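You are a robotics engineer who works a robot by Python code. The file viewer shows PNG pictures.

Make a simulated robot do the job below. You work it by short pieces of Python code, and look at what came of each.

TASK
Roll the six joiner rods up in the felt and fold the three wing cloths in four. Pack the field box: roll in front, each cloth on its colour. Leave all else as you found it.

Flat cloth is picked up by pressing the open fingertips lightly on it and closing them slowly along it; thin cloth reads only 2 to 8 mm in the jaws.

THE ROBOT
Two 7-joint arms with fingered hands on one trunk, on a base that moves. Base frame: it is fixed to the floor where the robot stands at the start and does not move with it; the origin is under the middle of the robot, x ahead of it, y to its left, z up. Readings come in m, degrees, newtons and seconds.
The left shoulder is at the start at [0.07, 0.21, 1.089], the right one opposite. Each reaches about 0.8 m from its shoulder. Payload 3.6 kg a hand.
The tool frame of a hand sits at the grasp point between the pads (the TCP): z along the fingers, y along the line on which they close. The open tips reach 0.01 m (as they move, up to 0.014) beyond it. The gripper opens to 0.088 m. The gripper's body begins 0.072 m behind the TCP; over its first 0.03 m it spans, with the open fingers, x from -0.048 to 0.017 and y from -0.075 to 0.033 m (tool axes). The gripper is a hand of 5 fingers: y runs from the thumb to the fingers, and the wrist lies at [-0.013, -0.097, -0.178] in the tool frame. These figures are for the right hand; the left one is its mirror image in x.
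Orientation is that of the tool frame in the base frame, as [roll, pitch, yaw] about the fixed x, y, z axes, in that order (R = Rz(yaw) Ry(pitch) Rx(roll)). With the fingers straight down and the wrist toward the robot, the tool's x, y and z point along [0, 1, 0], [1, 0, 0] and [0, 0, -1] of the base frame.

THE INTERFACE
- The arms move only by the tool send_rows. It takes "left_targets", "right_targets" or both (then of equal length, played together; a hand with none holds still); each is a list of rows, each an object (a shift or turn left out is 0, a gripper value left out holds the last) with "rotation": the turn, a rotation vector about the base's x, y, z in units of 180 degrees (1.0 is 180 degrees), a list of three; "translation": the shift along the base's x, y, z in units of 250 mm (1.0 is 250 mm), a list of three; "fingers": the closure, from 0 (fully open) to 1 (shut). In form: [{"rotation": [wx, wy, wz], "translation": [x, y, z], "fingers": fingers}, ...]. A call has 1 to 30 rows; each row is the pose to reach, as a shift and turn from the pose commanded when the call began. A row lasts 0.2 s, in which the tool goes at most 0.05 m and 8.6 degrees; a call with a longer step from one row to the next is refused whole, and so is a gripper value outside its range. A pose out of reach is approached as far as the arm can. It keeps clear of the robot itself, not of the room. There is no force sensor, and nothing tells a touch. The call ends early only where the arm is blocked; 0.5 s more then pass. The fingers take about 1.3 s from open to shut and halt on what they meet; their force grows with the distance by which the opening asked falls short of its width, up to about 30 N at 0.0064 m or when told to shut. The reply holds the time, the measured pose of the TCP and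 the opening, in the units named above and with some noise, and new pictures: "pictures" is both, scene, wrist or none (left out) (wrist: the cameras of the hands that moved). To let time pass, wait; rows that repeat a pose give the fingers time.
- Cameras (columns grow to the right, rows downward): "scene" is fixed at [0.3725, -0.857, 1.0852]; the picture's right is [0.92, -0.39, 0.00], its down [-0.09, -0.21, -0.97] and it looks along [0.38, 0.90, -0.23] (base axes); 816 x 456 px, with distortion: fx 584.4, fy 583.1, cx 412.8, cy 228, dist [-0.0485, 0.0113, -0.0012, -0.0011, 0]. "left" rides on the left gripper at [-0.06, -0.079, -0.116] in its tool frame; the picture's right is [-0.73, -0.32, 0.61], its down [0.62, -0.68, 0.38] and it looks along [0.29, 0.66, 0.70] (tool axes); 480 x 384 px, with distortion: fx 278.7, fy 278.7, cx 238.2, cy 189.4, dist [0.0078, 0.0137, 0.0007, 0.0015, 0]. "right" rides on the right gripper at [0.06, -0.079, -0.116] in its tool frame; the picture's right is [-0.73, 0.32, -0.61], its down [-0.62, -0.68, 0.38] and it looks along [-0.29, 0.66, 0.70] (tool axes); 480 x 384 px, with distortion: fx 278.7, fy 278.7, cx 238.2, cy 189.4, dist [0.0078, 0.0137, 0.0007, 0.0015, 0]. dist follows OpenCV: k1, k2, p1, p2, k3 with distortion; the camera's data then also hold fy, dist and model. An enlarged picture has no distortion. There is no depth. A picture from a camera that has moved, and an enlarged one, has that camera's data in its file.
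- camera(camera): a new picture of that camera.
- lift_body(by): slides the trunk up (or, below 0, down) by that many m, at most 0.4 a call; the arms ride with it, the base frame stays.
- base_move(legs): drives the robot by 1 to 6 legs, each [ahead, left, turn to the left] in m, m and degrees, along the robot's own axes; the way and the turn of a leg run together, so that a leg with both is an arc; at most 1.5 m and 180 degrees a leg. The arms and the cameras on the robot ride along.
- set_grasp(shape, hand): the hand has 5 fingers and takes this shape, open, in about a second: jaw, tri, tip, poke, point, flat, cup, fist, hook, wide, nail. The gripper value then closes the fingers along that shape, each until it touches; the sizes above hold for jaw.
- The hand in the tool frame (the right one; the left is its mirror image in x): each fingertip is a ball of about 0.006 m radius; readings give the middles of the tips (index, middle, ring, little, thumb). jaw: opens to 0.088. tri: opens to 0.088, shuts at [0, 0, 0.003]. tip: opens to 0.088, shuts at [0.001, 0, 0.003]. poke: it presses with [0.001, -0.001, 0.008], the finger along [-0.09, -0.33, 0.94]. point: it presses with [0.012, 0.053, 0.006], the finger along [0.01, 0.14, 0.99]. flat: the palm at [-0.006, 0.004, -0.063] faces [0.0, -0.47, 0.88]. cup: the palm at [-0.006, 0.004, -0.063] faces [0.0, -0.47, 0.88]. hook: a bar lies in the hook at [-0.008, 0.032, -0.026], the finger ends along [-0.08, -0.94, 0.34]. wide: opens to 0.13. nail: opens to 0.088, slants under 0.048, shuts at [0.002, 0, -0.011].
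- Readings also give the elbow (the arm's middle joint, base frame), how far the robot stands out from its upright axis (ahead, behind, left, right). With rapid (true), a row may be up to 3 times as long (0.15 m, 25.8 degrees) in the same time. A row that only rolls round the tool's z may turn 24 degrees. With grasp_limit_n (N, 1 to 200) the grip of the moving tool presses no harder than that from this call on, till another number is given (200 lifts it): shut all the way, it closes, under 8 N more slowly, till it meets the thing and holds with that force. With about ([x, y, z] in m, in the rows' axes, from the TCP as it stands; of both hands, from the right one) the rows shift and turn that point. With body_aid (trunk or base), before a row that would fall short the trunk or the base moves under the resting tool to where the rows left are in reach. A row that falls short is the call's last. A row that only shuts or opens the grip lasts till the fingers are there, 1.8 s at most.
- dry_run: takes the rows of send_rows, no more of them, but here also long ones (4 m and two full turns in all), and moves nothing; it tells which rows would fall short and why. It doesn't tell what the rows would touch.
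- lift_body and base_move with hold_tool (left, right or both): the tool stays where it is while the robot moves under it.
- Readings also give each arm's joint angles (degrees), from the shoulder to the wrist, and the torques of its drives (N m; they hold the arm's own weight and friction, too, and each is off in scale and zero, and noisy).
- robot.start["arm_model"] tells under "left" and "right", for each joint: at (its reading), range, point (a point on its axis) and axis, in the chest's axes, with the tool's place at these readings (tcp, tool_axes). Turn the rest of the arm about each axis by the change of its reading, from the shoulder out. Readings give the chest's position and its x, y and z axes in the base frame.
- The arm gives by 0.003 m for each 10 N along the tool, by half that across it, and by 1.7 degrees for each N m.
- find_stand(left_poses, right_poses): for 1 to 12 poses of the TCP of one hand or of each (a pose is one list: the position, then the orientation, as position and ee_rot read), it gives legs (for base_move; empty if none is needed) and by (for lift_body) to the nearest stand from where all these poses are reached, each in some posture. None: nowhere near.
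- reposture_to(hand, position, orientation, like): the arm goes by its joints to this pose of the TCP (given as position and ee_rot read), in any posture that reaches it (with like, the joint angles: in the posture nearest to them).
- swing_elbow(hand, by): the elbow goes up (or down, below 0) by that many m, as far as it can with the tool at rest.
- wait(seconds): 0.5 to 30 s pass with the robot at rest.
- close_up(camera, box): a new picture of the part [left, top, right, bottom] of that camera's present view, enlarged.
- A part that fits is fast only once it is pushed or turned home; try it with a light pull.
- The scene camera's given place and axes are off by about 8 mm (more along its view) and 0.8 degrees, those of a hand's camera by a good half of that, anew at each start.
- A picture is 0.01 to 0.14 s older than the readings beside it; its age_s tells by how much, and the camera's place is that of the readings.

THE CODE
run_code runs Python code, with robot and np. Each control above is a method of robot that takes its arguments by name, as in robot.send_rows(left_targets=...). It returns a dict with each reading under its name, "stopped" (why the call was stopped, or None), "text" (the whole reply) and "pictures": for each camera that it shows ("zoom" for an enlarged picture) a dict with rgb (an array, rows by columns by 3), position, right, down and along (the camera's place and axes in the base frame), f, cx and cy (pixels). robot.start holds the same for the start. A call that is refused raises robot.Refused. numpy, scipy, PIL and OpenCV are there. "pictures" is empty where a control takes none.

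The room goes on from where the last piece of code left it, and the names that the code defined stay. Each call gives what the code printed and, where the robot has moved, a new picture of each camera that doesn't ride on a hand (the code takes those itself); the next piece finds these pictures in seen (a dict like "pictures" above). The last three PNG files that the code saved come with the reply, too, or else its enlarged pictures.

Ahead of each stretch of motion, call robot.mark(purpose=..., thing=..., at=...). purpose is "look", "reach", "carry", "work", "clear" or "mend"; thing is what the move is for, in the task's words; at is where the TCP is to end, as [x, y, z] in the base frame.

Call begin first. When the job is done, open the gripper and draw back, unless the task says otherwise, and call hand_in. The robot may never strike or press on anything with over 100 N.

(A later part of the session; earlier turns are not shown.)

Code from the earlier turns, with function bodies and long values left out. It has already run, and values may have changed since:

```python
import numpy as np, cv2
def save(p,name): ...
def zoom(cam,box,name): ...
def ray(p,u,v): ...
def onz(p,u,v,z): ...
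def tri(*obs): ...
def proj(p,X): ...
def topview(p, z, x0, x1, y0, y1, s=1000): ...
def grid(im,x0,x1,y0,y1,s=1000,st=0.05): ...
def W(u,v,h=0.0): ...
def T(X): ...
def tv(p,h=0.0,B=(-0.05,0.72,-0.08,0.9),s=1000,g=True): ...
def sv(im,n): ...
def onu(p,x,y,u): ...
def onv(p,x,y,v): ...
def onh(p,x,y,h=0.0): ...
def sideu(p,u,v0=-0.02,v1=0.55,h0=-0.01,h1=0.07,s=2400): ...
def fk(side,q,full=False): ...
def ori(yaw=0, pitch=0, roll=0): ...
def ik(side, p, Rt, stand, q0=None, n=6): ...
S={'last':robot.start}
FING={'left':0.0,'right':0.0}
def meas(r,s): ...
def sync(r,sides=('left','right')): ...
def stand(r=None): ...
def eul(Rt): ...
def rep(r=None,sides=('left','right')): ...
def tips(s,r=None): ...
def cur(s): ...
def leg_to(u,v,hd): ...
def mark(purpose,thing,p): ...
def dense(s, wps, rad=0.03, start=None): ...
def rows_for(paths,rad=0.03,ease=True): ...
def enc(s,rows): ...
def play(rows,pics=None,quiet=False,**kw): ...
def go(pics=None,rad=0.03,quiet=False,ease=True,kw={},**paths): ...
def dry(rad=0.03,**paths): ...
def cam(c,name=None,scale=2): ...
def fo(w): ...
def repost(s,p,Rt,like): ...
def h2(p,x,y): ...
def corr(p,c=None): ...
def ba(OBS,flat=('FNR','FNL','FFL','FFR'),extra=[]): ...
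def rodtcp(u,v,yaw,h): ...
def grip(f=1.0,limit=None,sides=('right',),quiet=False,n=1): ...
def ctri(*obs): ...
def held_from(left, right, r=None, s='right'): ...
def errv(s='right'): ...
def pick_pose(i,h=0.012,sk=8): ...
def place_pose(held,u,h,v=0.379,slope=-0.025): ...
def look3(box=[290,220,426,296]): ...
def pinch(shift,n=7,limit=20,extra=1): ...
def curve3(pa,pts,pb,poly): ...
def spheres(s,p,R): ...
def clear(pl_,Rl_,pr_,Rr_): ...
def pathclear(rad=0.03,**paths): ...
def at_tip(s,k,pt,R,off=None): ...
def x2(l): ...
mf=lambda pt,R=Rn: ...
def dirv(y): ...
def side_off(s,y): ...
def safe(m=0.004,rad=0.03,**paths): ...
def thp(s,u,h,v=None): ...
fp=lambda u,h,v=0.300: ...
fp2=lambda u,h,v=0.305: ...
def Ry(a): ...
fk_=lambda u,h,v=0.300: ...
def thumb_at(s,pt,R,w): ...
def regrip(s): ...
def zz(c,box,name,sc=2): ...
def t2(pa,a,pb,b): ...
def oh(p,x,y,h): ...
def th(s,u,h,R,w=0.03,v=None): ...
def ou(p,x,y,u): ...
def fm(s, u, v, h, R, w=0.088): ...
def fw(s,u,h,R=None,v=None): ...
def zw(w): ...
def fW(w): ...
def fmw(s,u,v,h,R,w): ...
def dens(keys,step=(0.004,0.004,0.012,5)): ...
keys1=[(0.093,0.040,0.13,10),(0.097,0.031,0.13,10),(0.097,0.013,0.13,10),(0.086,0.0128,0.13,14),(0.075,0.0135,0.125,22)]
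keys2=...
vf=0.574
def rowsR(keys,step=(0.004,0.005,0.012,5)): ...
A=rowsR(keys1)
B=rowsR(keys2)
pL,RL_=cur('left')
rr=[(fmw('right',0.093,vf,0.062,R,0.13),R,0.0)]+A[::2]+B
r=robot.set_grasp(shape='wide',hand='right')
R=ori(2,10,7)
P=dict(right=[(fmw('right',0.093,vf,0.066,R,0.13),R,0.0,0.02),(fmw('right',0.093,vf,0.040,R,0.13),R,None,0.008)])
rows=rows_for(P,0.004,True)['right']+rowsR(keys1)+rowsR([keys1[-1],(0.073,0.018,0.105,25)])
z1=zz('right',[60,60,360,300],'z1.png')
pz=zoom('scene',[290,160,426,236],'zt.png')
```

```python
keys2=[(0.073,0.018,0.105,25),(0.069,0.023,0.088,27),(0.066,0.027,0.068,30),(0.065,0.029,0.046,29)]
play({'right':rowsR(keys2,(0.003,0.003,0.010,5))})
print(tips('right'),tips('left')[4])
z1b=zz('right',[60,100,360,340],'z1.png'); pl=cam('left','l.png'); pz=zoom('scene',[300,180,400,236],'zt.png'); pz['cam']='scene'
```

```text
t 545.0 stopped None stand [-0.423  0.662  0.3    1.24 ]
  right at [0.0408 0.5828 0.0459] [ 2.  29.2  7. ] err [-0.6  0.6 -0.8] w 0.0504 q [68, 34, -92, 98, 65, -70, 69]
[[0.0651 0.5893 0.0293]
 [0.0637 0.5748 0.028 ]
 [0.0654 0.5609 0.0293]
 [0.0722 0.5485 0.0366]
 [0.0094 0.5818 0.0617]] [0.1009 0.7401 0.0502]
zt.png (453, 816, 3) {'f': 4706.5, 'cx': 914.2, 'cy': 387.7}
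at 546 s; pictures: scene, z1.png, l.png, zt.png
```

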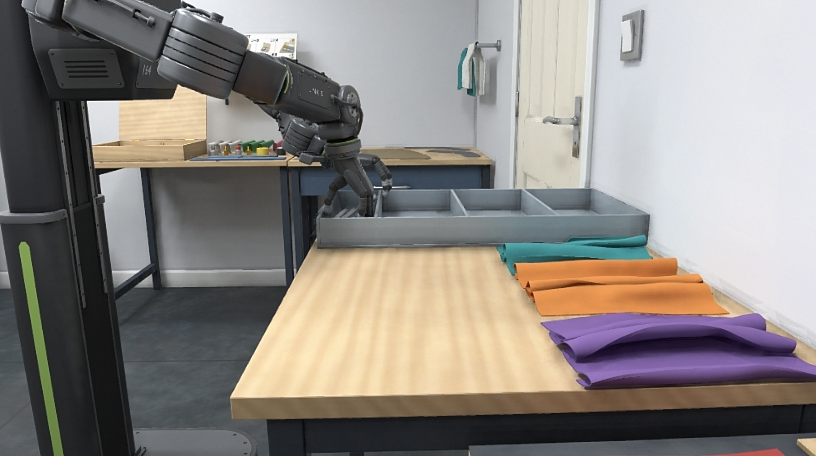

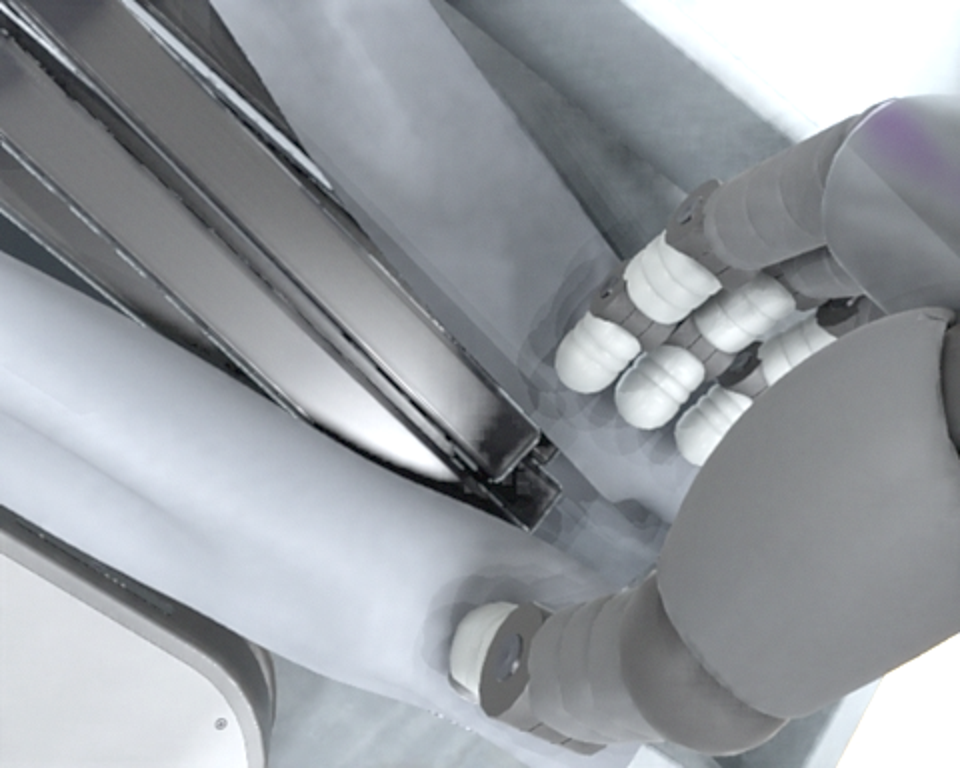

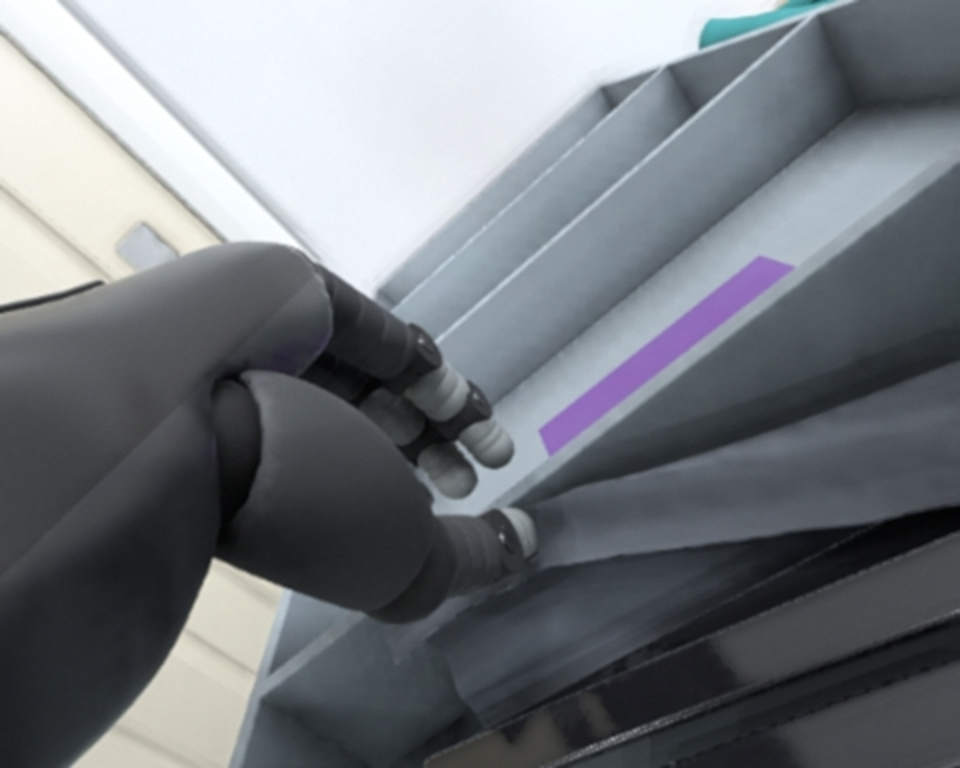

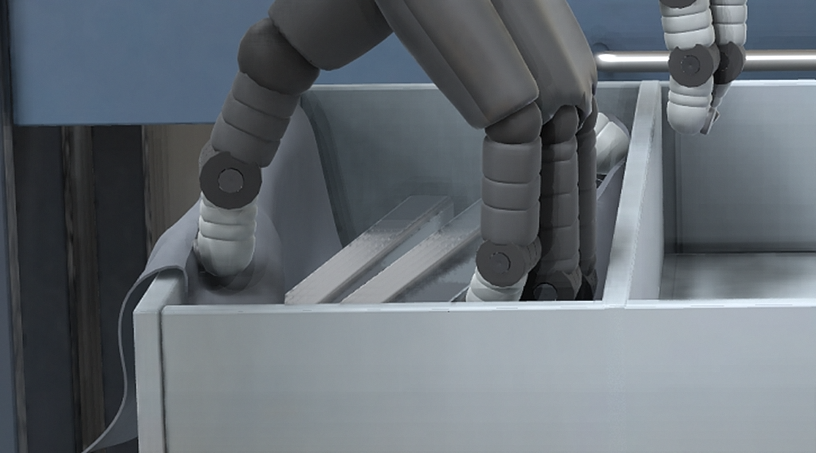

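```python
RS=ori(24,-2,0)
def thw(u,v,h,R,w): return at_tip('right',4,(u,v,h),R,(0,-(w/2+0.006),zw(w)))
p,R=cur('right')
P=dict(right=[(p+np.array([0.004,0,0.022]),ori(6,22,6),None,0.008),(thw(0.040,0.552,0.062,RS,0.042),RS,fW(0.042),0.01)])
safe(rad=0.006,**P)
r=dry(0.006,**P); assert 'every row' in r['text'], r['text']
mark('mend','felt, inner flap corner',tuple(P['right'][-1][0]))
go(rad=0.006,**P)
print(tips('right'),tips('left')[4])
z1=zz('right',[60,140,360,380],'z1.png'); z3=zz('right',[140,230,290,350],'z3.png'); pz=zoom('scene',[300,180,400,236],'zt.png'); pz['cam']='scene'
```

```text
clear 0.055
8 rows: every row is in reach
right fingertips at the last pose, as now bent (base frame): [[0.702, 0.147, 0.884], [0.703, 0.133, 0.884], [0.703, 0.119, 0.887], [0.705, 0.106, 0.897], [0.647, 0.141, 0.883]]
t 548.6 stopped None stand [-0.423  0.662  0.3    1.24 ]
  right at [0.0637 0.5667 0.0651] [24.2 -2.   0.2] err [-0.8  3.8 -0.8] w 0.0424 q [67, 46, -98, 114, 29, -54, 65]
[[0.0873 0.5819 0.0629]
 [0.0918 0.5695 0.0626]
 [0.098  0.5569 0.0664]
 [0.1041 0.5451 0.0756]
 [0.0379 0.5546 0.0609]] [0.1008 0.7396 0.0496]
zt.png (453, 816, 3) {'f': 4706.5, 'cx': 914.2, 'cy': 387.7}
at 549 s; pictures: scene, z1.png, z3.png, zt.png
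```

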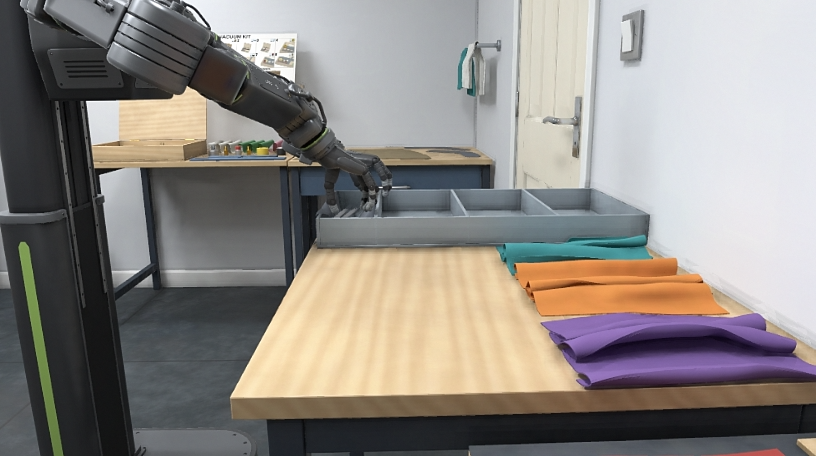

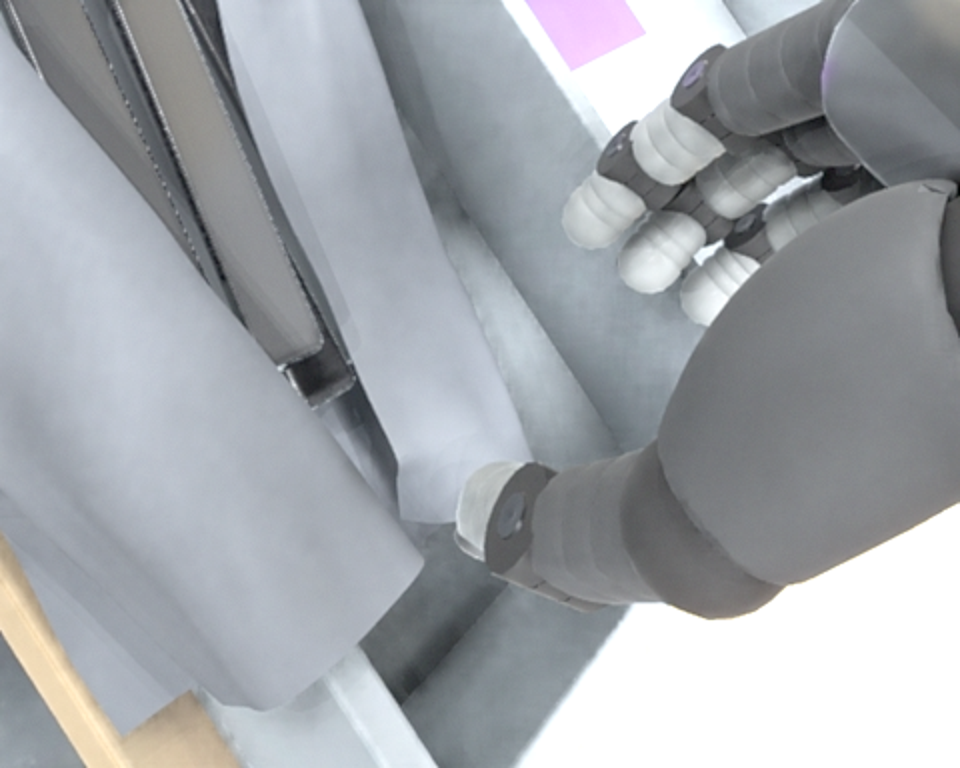

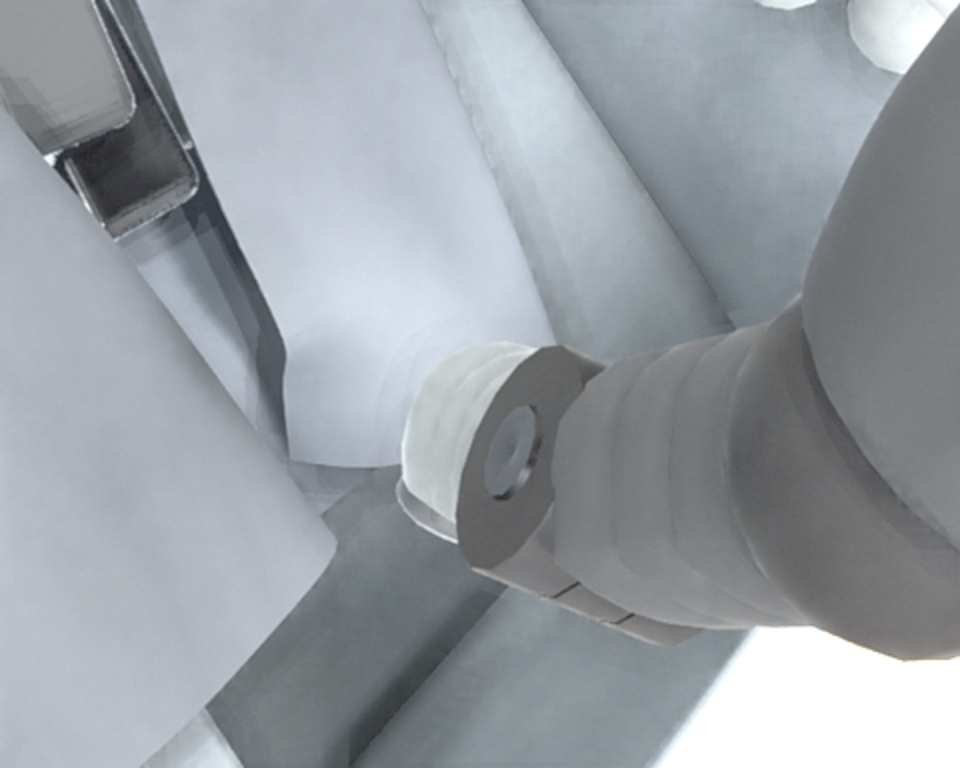

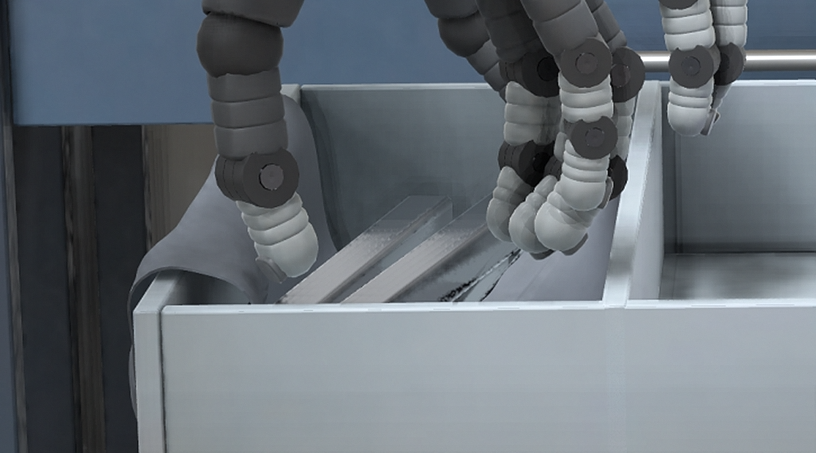

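```python
print(T(corr(z3)['position']))
for xy in [(140,10),(195,150),(240,250),(287,350),(290,460),(400,465)]:
    print(xy,[oh(z3,*xy,h)[:2] for h in (0.008,0.015,0.022,0.03)])
print('top far end',oh(z3,135,110,.031),'b3 end',oh(z3,198,190,.019),oh(z3,110,228,.019))
print('fold',[oh(z3,*xy,.014)[:2] for xy in [(425,10),(500,210),(550,335)]])
print('floor corner',oh(z3,735,328,.005),oh(z3,350,762,.005),'felt side',oh(z3,325,512,.007),oh(z3,375,470,.007))
print('outer bulge',[oh(z3,335,545,h) for h in (0.04,0.05,0.058)], np.round(onv(corr(pz),270,297,0.548),4))
print('kink',t2(z3,(287,350),z1b,(612,500)))
```

```text
[-0.0358  0.5885  0.1797]
(140, 10) [array([0.0623, 0.5979]), array([0.0583, 0.5975]), array([0.0543, 0.5971]), array([0.0498, 0.5967])]
(195, 150) [array([0.059 , 0.5824]), array([0.0551, 0.5827]), array([0.0512, 0.5829]), array([0.0468, 0.5832])]
(240, 250) [array([0.0571, 0.5713]), array([0.0533, 0.572 ]), array([0.0495, 0.5727]), array([0.0452, 0.5735])]
(287, 350) [array([0.0555, 0.5602]), array([0.0518, 0.5613]), array([0.0481, 0.5625]), array([0.0438, 0.5638])]
(290, 460) [array([0.0494, 0.5516]), array([0.0459, 0.5531]), array([0.0425, 0.5546]), array([0.0385, 0.5563])]
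(400, 465) [array([0.0592, 0.5434]), array([0.0553, 0.5453]), array([0.0514, 0.5471]), array([0.047 , 0.5492])]
top far end [0.0435 0.5892 0.031 ] b3 end [0.0509 0.5795 0.019 ] [0.0414 0.5814 0.019 ]
fold [array([0.089 , 0.5808]), array([0.0827, 0.5578]), array([0.0793, 0.5438])]
floor corner [0.1093 0.5255 0.005 ] [0.0395 0.5252 0.005 ] felt side [0.0501 0.5451 0.007 ] [0.0571 0.5446 0.007 ]
outer bulge [array([0.0329, 0.5508, 0.04  ]), array([0.0279, 0.5535, 0.05  ]), array([0.024 , 0.5557, 0.058 ])] [0.0336 0.548  0.052 ]
kink (array([0.0427, 0.5658, 0.0297]), np.float64(0.0045))
at 549 s; pictures: none, as the robot has not moved
```

```python
print('ends earlier',oh(z1b,540,432,.031),oh(z1b,557,450,.019),oh(z1b,530,530,.031),oh(z1b,560,490,.019))
RS=ori(10,-4,1); w=0.035
P=dict(right=[(thw(0.040,0.560,0.05,RS,w),RS,fW(w),0.008),(thw(0.040,0.560,0.0145,RS,w),RS,None,0.007)])
safe(rad=0.003,**P)
r=dry(0.003,**P); assert 'every row' in r['text'], r['text']
mark('reach','felt, inner flap corner',tuple(P['right'][-1][0]))
go(rad=0.003,**P)
print(tips('right'),tips('left')[4])
z1=zz('right',[100,160,350,360],'z1.png'); pl=cam('left','l.png'); pz=zoom('scene',[300,180,400,236],'zt.png'); pz['cam']='scene'
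```

```text
ends earlier [0.0442 0.5874 0.031 ] [0.0441 0.5793 0.019 ] [0.0288 0.5786 0.031 ] [0.0381 0.5742 0.019 ]
clear 0.03
8 rows: every row is in reach
right fingertips at the last pose, as now bent (base frame): [[0.7, 0.141, 0.838], [0.697, 0.128, 0.838], [0.695, 0.114, 0.841], [0.692, 0.101, 0.85], [0.645, 0.148, 0.834]]
t 551.0 stopped None stand [-0.423  0.662  0.4    1.239]
  right at [0.0591 0.5655 0.0189] [10.3 -4.4  0.7] err [-3.8  1.5 -0.2] w 0.0354 q [57, 42, -95, 111, 14, -61, 82]
[[0.0819 0.5749 0.0176]
 [0.0837 0.5609 0.0172]
 [0.0862 0.5471 0.0202]
 [0.0904 0.535  0.0307]
 [0.0357 0.561  0.0153]] [0.1011 0.739  0.0503]
zt.png (453, 816, 3) {'f': 4706.5, 'cx': 914.2, 'cy': 387.7}
at 551 s; pictures: scene, z1.png, l.png, zt.png
```

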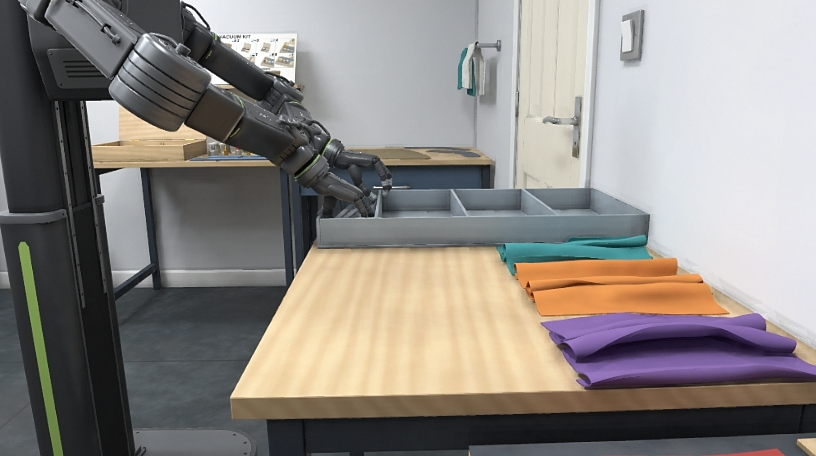

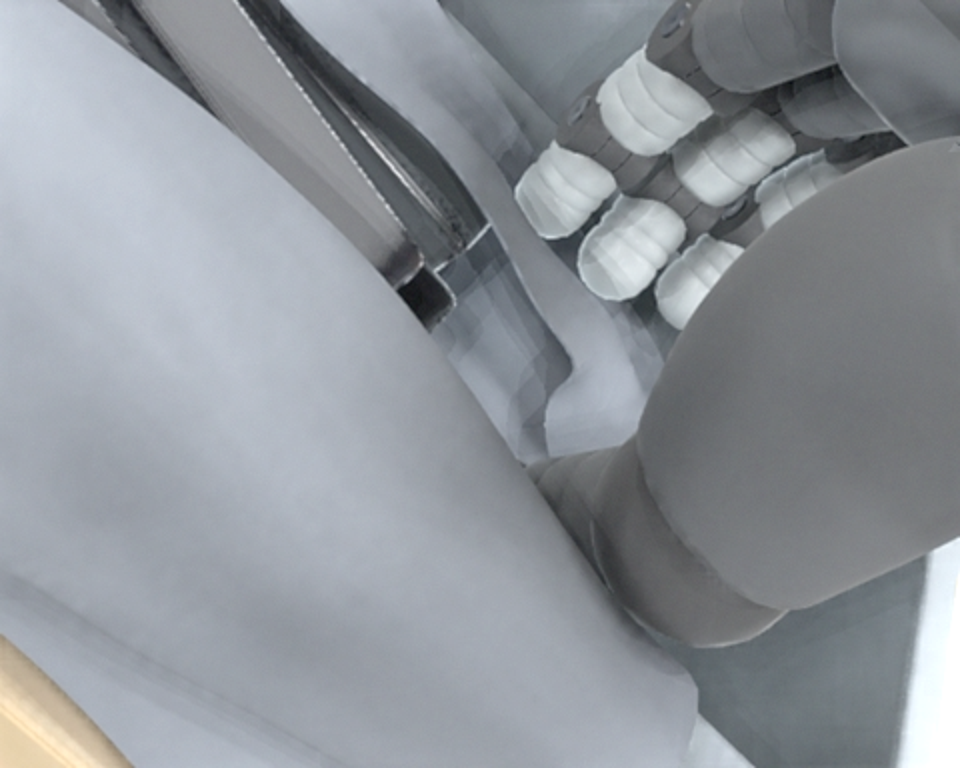

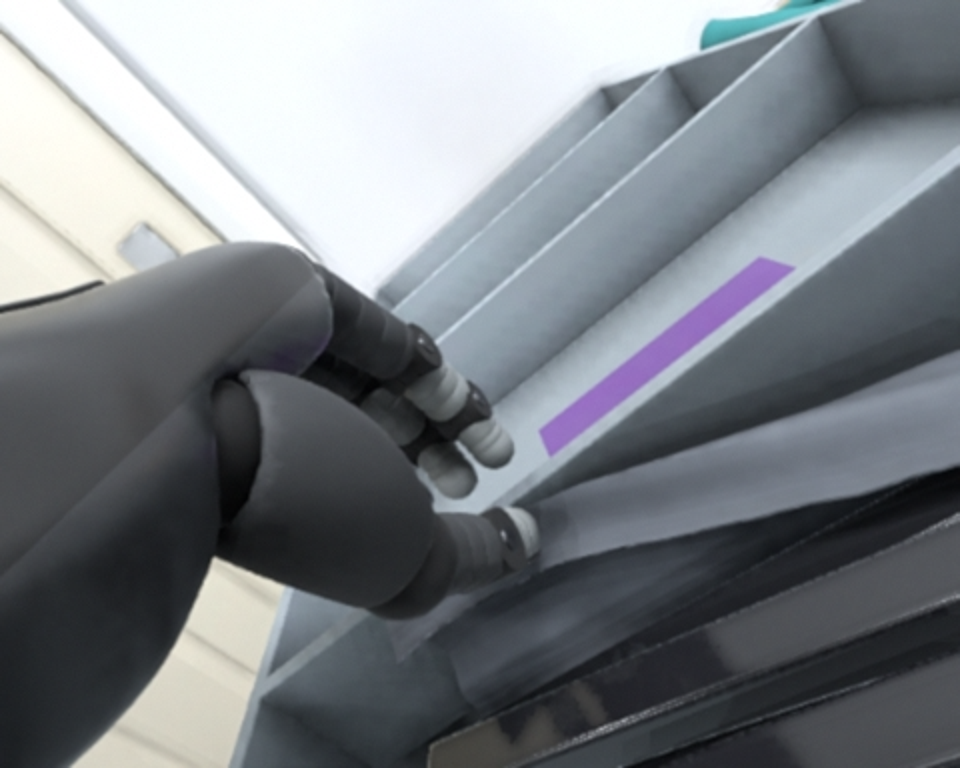

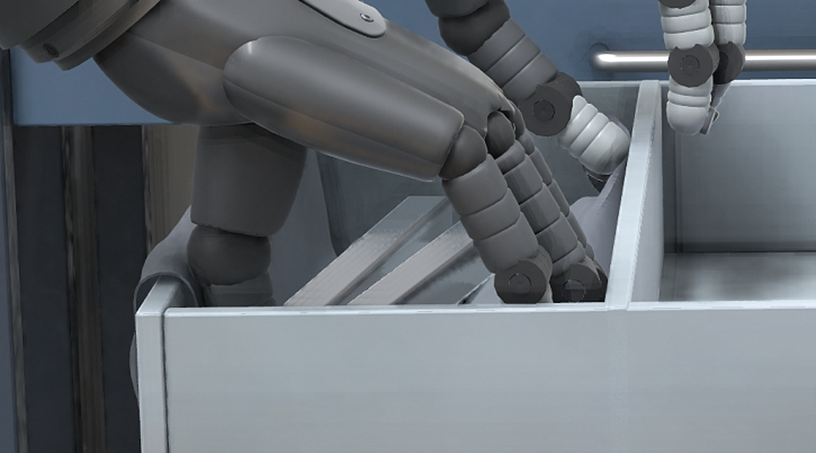

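```python
rows=[]
n=8
for i in range(n):
    a=(i+1)/n; w=0.035*(1-a); R=ori(8,-4-11*a,1)
    fp=np.array([0.0885-0.003*a,0.560+0.002*min(1,2*a),0.0178])
    rows.append((fmw('right',*fp,R,w),R,fW(w)))
rows+=[rows[-1]]*2
print([np.round(p+R@np.array((0,-((1-f)*0.13/2+0.006),0.003)),4) for p,R,f in rows[::2]])
play({'right':rows},grasp_limit_n=18)
print(tips('right'))
p,R=cur('right')
mark('work','felt, inner flap',tuple(p+np.array([0,0.002,0.025])))
go(right=[(p+np.array([0.0,0.002,0.025]),R,None,0.004)])
z1=zz('right',[60,120,360,360],'z1.png'); pl=cam('left','l.png'); pz=zoom('scene',[300,180,400,236],'zt.png'); pz['cam']='scene'
```

```text
[array([0.0448, 0.564 , 0.014 ]), array([0.0528, 0.5662, 0.0132]), array([0.0608, 0.568 , 0.0132]), array([0.0688, 0.5692, 0.0141]), array([0.0727, 0.5698, 0.0149])]
t 554.0 stopped None stand [-0.423  0.662  0.3    1.239]
  right at [0.0773 0.5732 0.0181] [  8.3 -15.    0.9] err [-0.4  2.8 -1.2] w 0.0029 q [52, 40, -95, 109, -3, -62, 90]
[[0.0872 0.5796 0.0166]
 [0.0845 0.5653 0.0155]
 [0.0841 0.5513 0.0179]
 [0.0843 0.5389 0.0302]
 [0.0781 0.5742 0.0186]]
t 556.4 stopped None stand [-0.423  0.662  0.3    1.238]
  right at [0.0782 0.5731 0.0416] [  8.3 -15.    0.9] err [ 0.6  0.7 -2.7] w 0.003 q [56, 41, -94, 113, 0, -65, 89]
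zt.png (453, 816, 3) {'f': 4706.5, 'cx': 914.2, 'cy': 387.7}
at 556 s; pictures: scene, z1.png, l.png, zt.png
```

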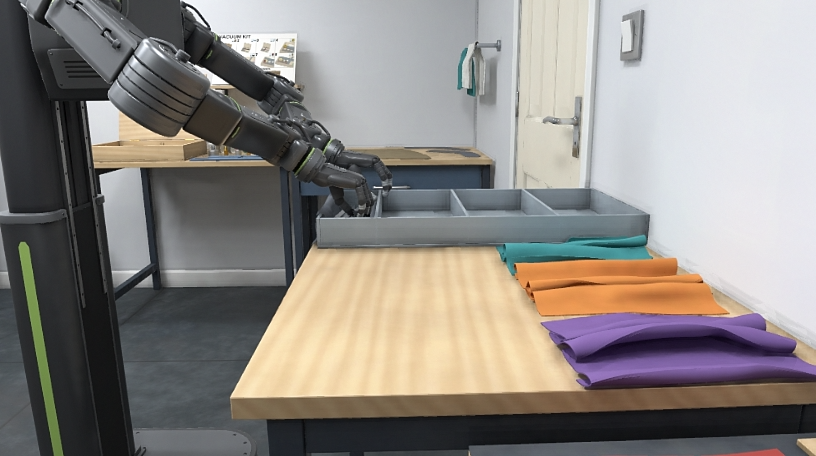

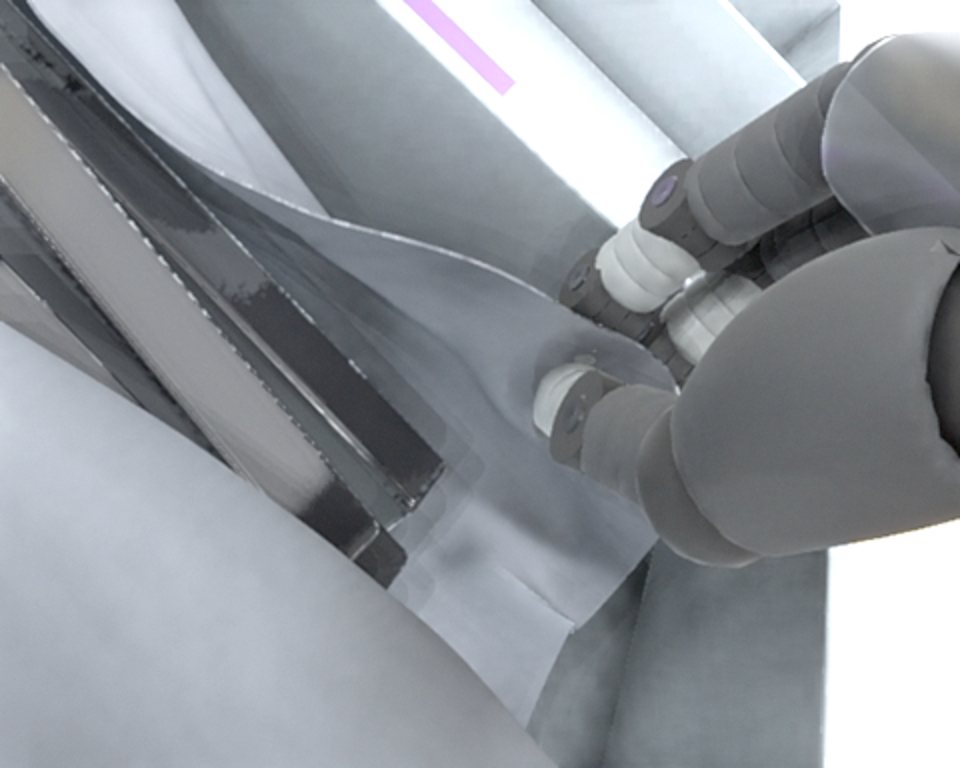

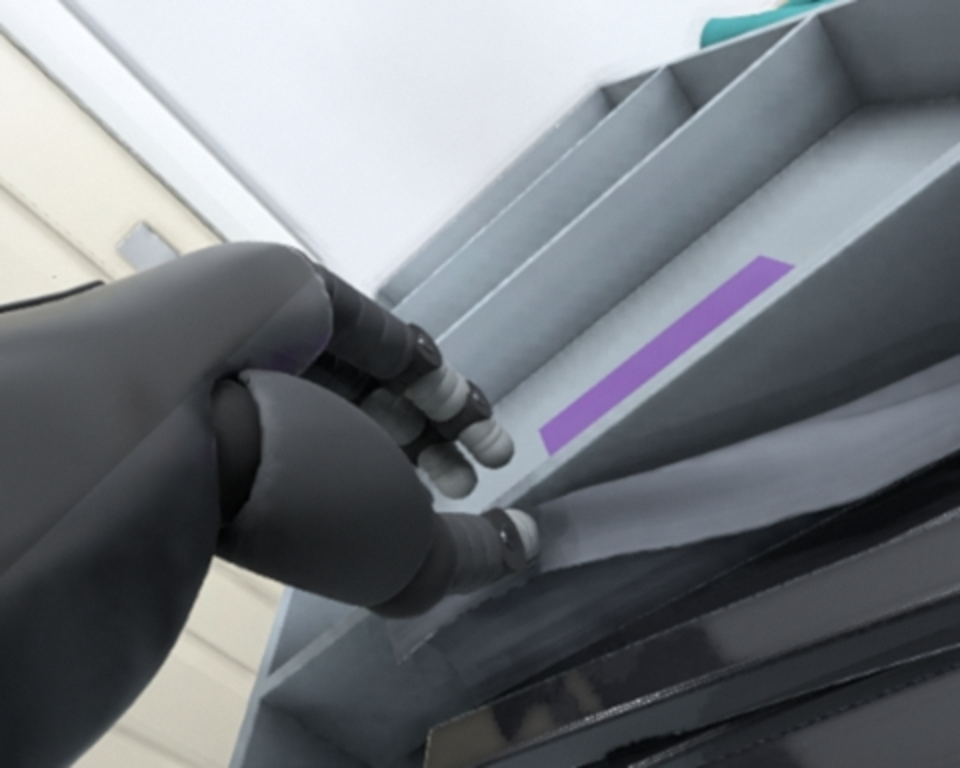

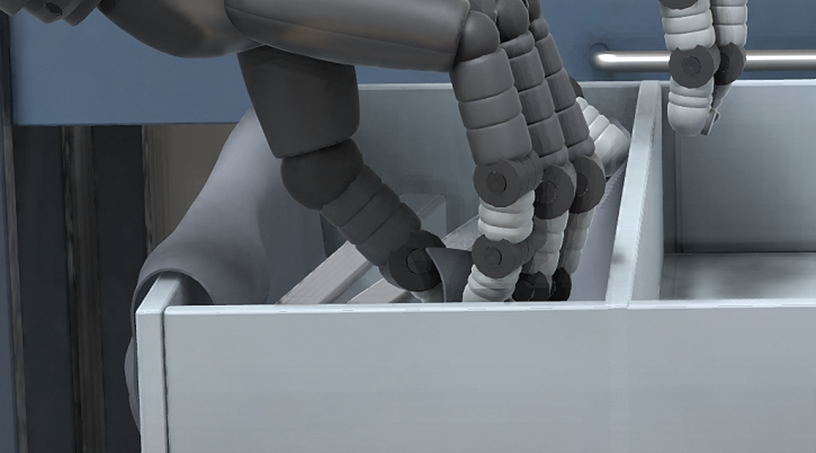

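```python
RH1=ori(8,-10,6)
P=dict(right=[((0.084,0.573,0.06),RH1,None,0.005),((0.088,0.572,0.078),RH1,None,0.005)])
safe(rad=0.003,**P)
go(rad=0.003,**P)
z1=zz('right',[0,100,350,380],'z1.png'); pl=cam('left','l.png'); pz=zoom('scene',[300,170,400,236],'zt.png'); pz['cam']='scene'
```

```text
clear 0.023
t 558.7 stopped None stand [-0.423  0.662  0.3    1.238]
  right at [0.0874 0.5735 0.0752] [ 8.1 -9.9  6. ] err [-0.6  1.5 -2.8] w 0.003 q [61, 44, -91, 114, 15, -60, 84]
zt.png (453, 816, 3) {'f': 3991.6, 'cx': 837.6, 'cy': 397.5}
at 559 s; pictures: scene, z1.png, l.png, zt.png
```

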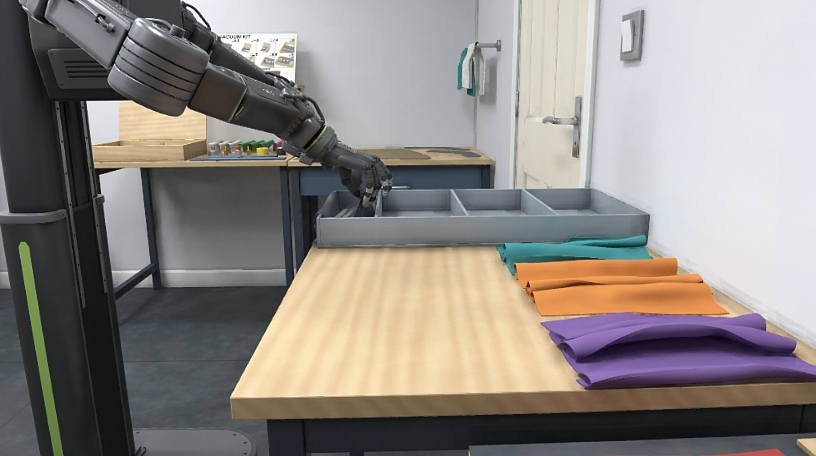

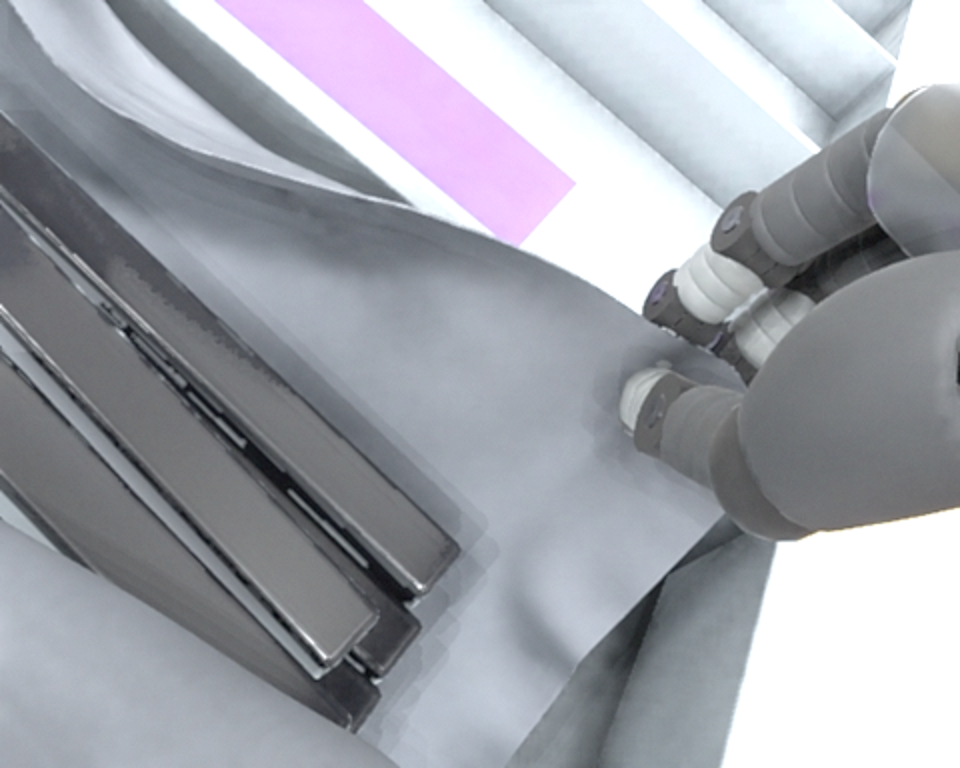

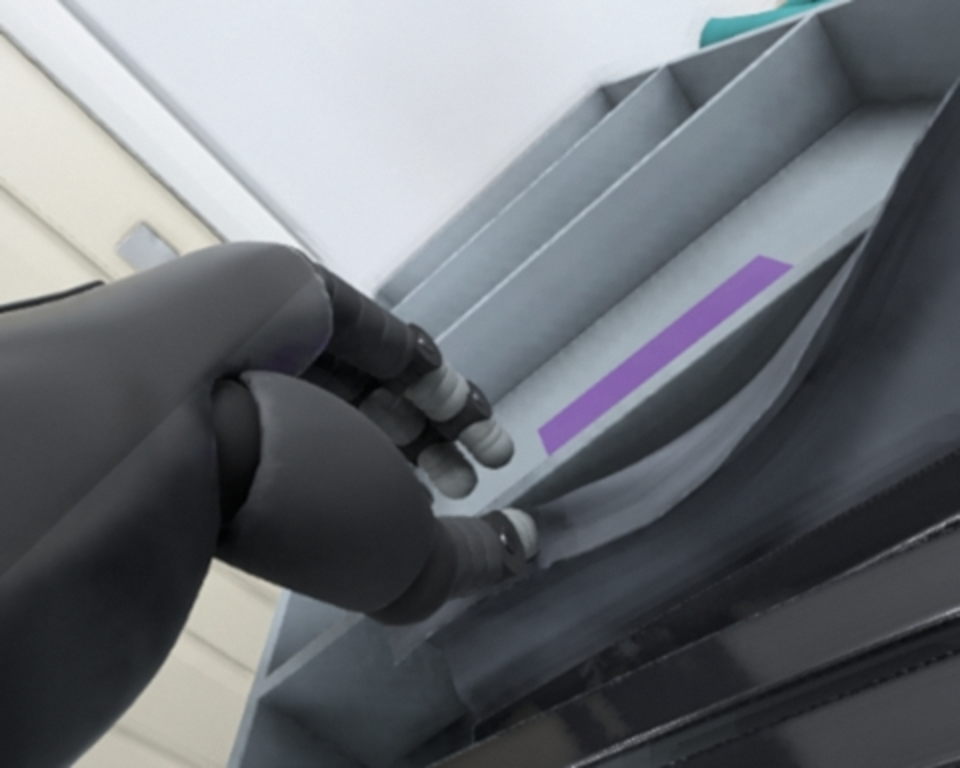

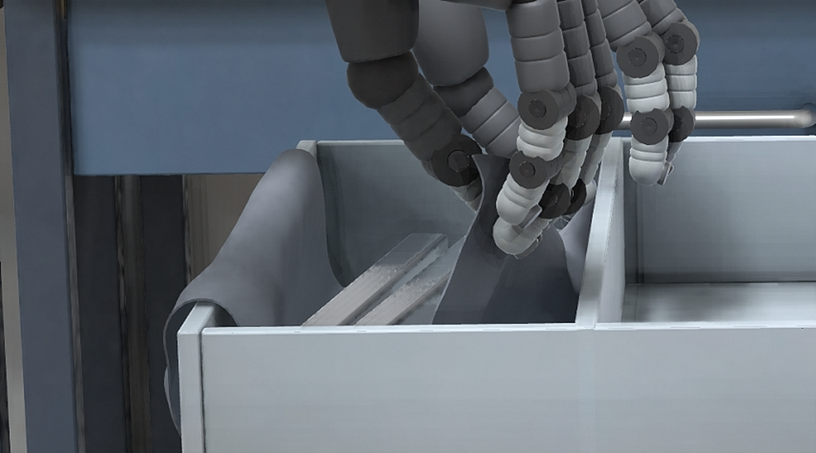

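```python
LC=ori(-6,-10,-6)
P=dict(right=[((0.106,0.572,0.072),RH1,None,0.005)])
go(rad=0.003,**P,quiet=True)
P=dict(left=[(th('left',0.072,0.047,LC,0.04),LC,fo(0.04),0.006)])
safe(rad=0.003,**P)
mark('reach','felt, inner edge',tuple(P['left'][-1][0]))
go(rad=0.003,**P)
print(tips('left'))
z1=zz('right',[0,100,350,380],'z1.png'); z2=zz('left',[130,100,480,380],'z2.png'); pz=zoom('scene',[300,170,400,236],'zt.png'); pz['cam']='scene'
```

```text
clear 0.039
t 562.3 stopped None stand [-0.423  0.662  0.3    1.24 ]
  left at [0.0965 0.7353 0.0556] [-5.7 -9.9 -6.2] err [-0.4 -0.4  0.9] w 0.0385 q [57, 39, -90, 109, 12, -61, 85]
[[0.1212 0.7272 0.0566]
 [0.1242 0.742  0.0548]
 [0.1245 0.756  0.0575]
 [0.1271 0.7697 0.0662]
 [0.0715 0.7381 0.0486]]
zt.png (453, 816, 3) {'f': 3991.6, 'cx': 837.6, 'cy': 397.5}
at 562 s; pictures: scene, z1.png, z2.png, zt.png
```

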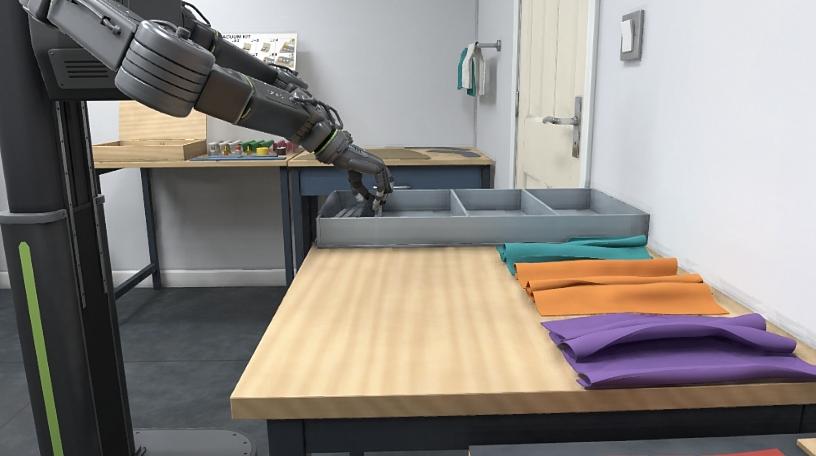

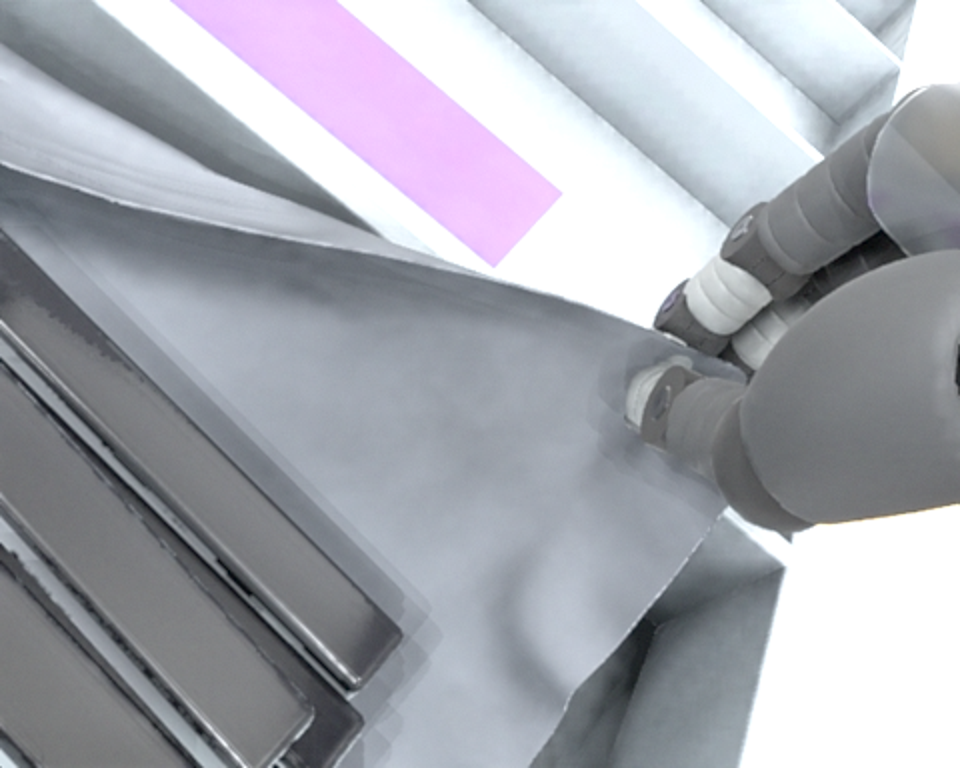

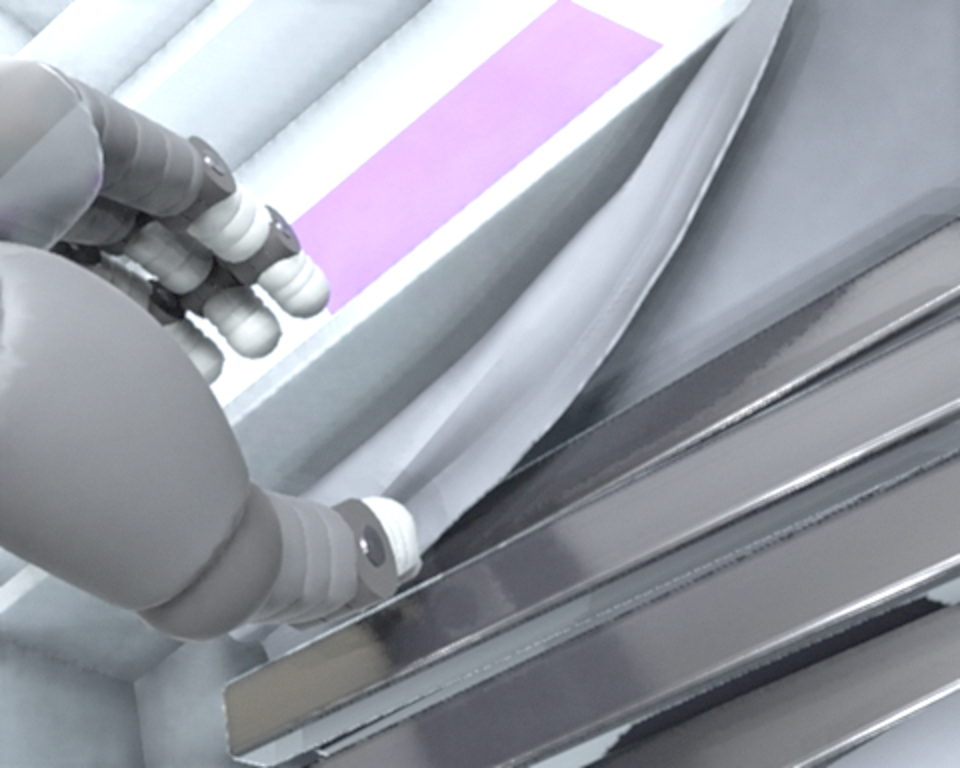

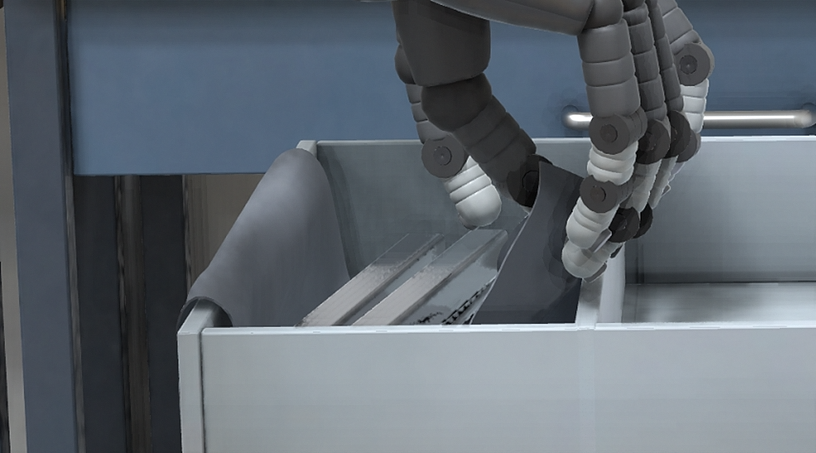

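```python
edgeL=[(420,555),(470,505),(530,450),(590,380),(650,290),(700,200),(750,100),(790,5)]
for q in curve3(z1,[(3,165),(60,183),(130,208),(220,228),(320,245),(420,265)],z2,edgeL): print('edge',np.round(q[0],4),q[1])
print([[oh(z2,*xy,h)[:2] for h in (0.021,0.03)] for xy in edgeL[:4]])
print('top far',oh(z2,228,688,.031),oh(z2,600,495,.031),oh(z2,950,312,.031),oh(z1,310,712,.031))
print('b4 far',oh(z2,560,445,.019),oh(z2,950,225,.019),oh(z1,400,632,.019))
print('rim',oh(z2,232,425,.052),oh(z2,720,35,.052))
for vv in (0.70,0.69,0.68):
  for rr,yr,rl,yl in [(6,8,-6,-6),(15,12,-12,-12),(20,15,-15,-15)]:
    R=ori(yl,-10,rl); print(vv,rr,yr,rl,yl,round(clear(thumb_at('left',(0.085,vv,0.035),R,0.03),R,np.array([0.1,0.572,0.085]),ori(yr,-10,rr))[0],3))
```

```text
edge [0.08   0.6915 0.0362] 0.0
edge [0.0801 0.6801 0.0431] 0.0
edge [0.0843 0.6699 0.0437] 0.1
edge [0.0867 0.6547 0.0527] 0.0
edge [0.0898 0.639  0.0626] 0.2
edge [0.1049 0.6255 0.0577] 10.5
[[array([0.0803, 0.7415]), array([0.075 , 0.7388])], [array([0.0826, 0.7275]), array([0.0771, 0.7257])], [array([0.0844, 0.7113]), array([0.0788, 0.7106])], [array([0.0889, 0.6933]), array([0.083 , 0.6937])]]
top far [0.0759 0.7857 0.031 ] [0.0638 0.7053 0.031 ] [0.0553 0.6472 0.031 ] [0.0437 0.5895 0.031 ]
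b4 far [0.0826 0.7061 0.019 ] [0.0723 0.6295 0.019 ] [0.0656 0.5826 0.019 ]
rim [0.1109 0.7564 0.052 ] [0.1106 0.6339 0.052 ]
0.7 6 8 -6 -6 0.015
0.7 15 12 -12 -12 0.062
0.7 20 15 -15 -15 0.091
0.69 6 8 -6 -6 0.007
0.69 15 12 -12 -12 0.053
0.69 20 15 -15 -15 0.081
0.68 6 8 -6 -6 0.001
0.68 15 12 -12 -12 0.044
0.68 20 15 -15 -15 0.072
at 562 s; pictures: none, as the robot has not moved
```

```python
RH2=ori(12,-8,15); LD=ori(-7,-18,-10)
vL=0.688
P=dict(right=[((0.103,0.574,0.090),RH2,None,0.004)],left=[(th('left',0.068,0.056,LD,0.036),LD,fo(0.036),0.01)])
safe(rad=0.003,**P)
r=dry(0.003,**P); assert 'every row' in r['text'], r['text']
go(rad=0.003,**P)
print(tips('left'))
z1=zz('right',[0,60,350,340],'z1.png'); z2=zz('left',[130,100,480,380],'z2.png'); pz=zoom('scene',[300,165,400,231],'zt.png'); pz['cam']='scene'
```

```text
clear 0.039
7 rows: every row is in reach
left fingertips at the last pose, as now bent (base frame): [[0.762, 0.227, 0.894], [0.769, 0.238, 0.892], [0.776, 0.251, 0.893], [0.783, 0.264, 0.901], [0.72, 0.255, 0.877]]
right fingertips at the last pose, as now bent (base frame): [[0.723, 0.139, 0.908], [0.716, 0.128, 0.906], [0.712, 0.114, 0.903], [0.71, 0.1, 0.912], [0.715, 0.136, 0.91]]
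t 564.3 stopped None stand [-0.423  0.662  0.3    1.24 ]
  right at [0.1027 0.5753 0.0887] [12.  -8.  14.7] err [-0.3  1.3 -1.3] w 0.0005 q [64, 47, -91, 110, 26, -45, 79]
  left at [0.0888 0.6874 0.0688] [ -6.9 -18.1 -10. ] err [-1.   1.5  2.3] w 0.0355 q [54, 35, -89, 111, -1, -62, 92]
[[0.1122 0.6793 0.073 ]
 [0.1142 0.6927 0.0708]
 [0.1159 0.7065 0.0728]
 [0.1171 0.7217 0.0809]
 [0.0657 0.6897 0.0588]]
zt.png (453, 816, 3) {'f': 3991.6, 'cx': 837.6, 'cy': 431.9}
at 565 s; pictures: scene, z1.png, z2.png, zt.png
```

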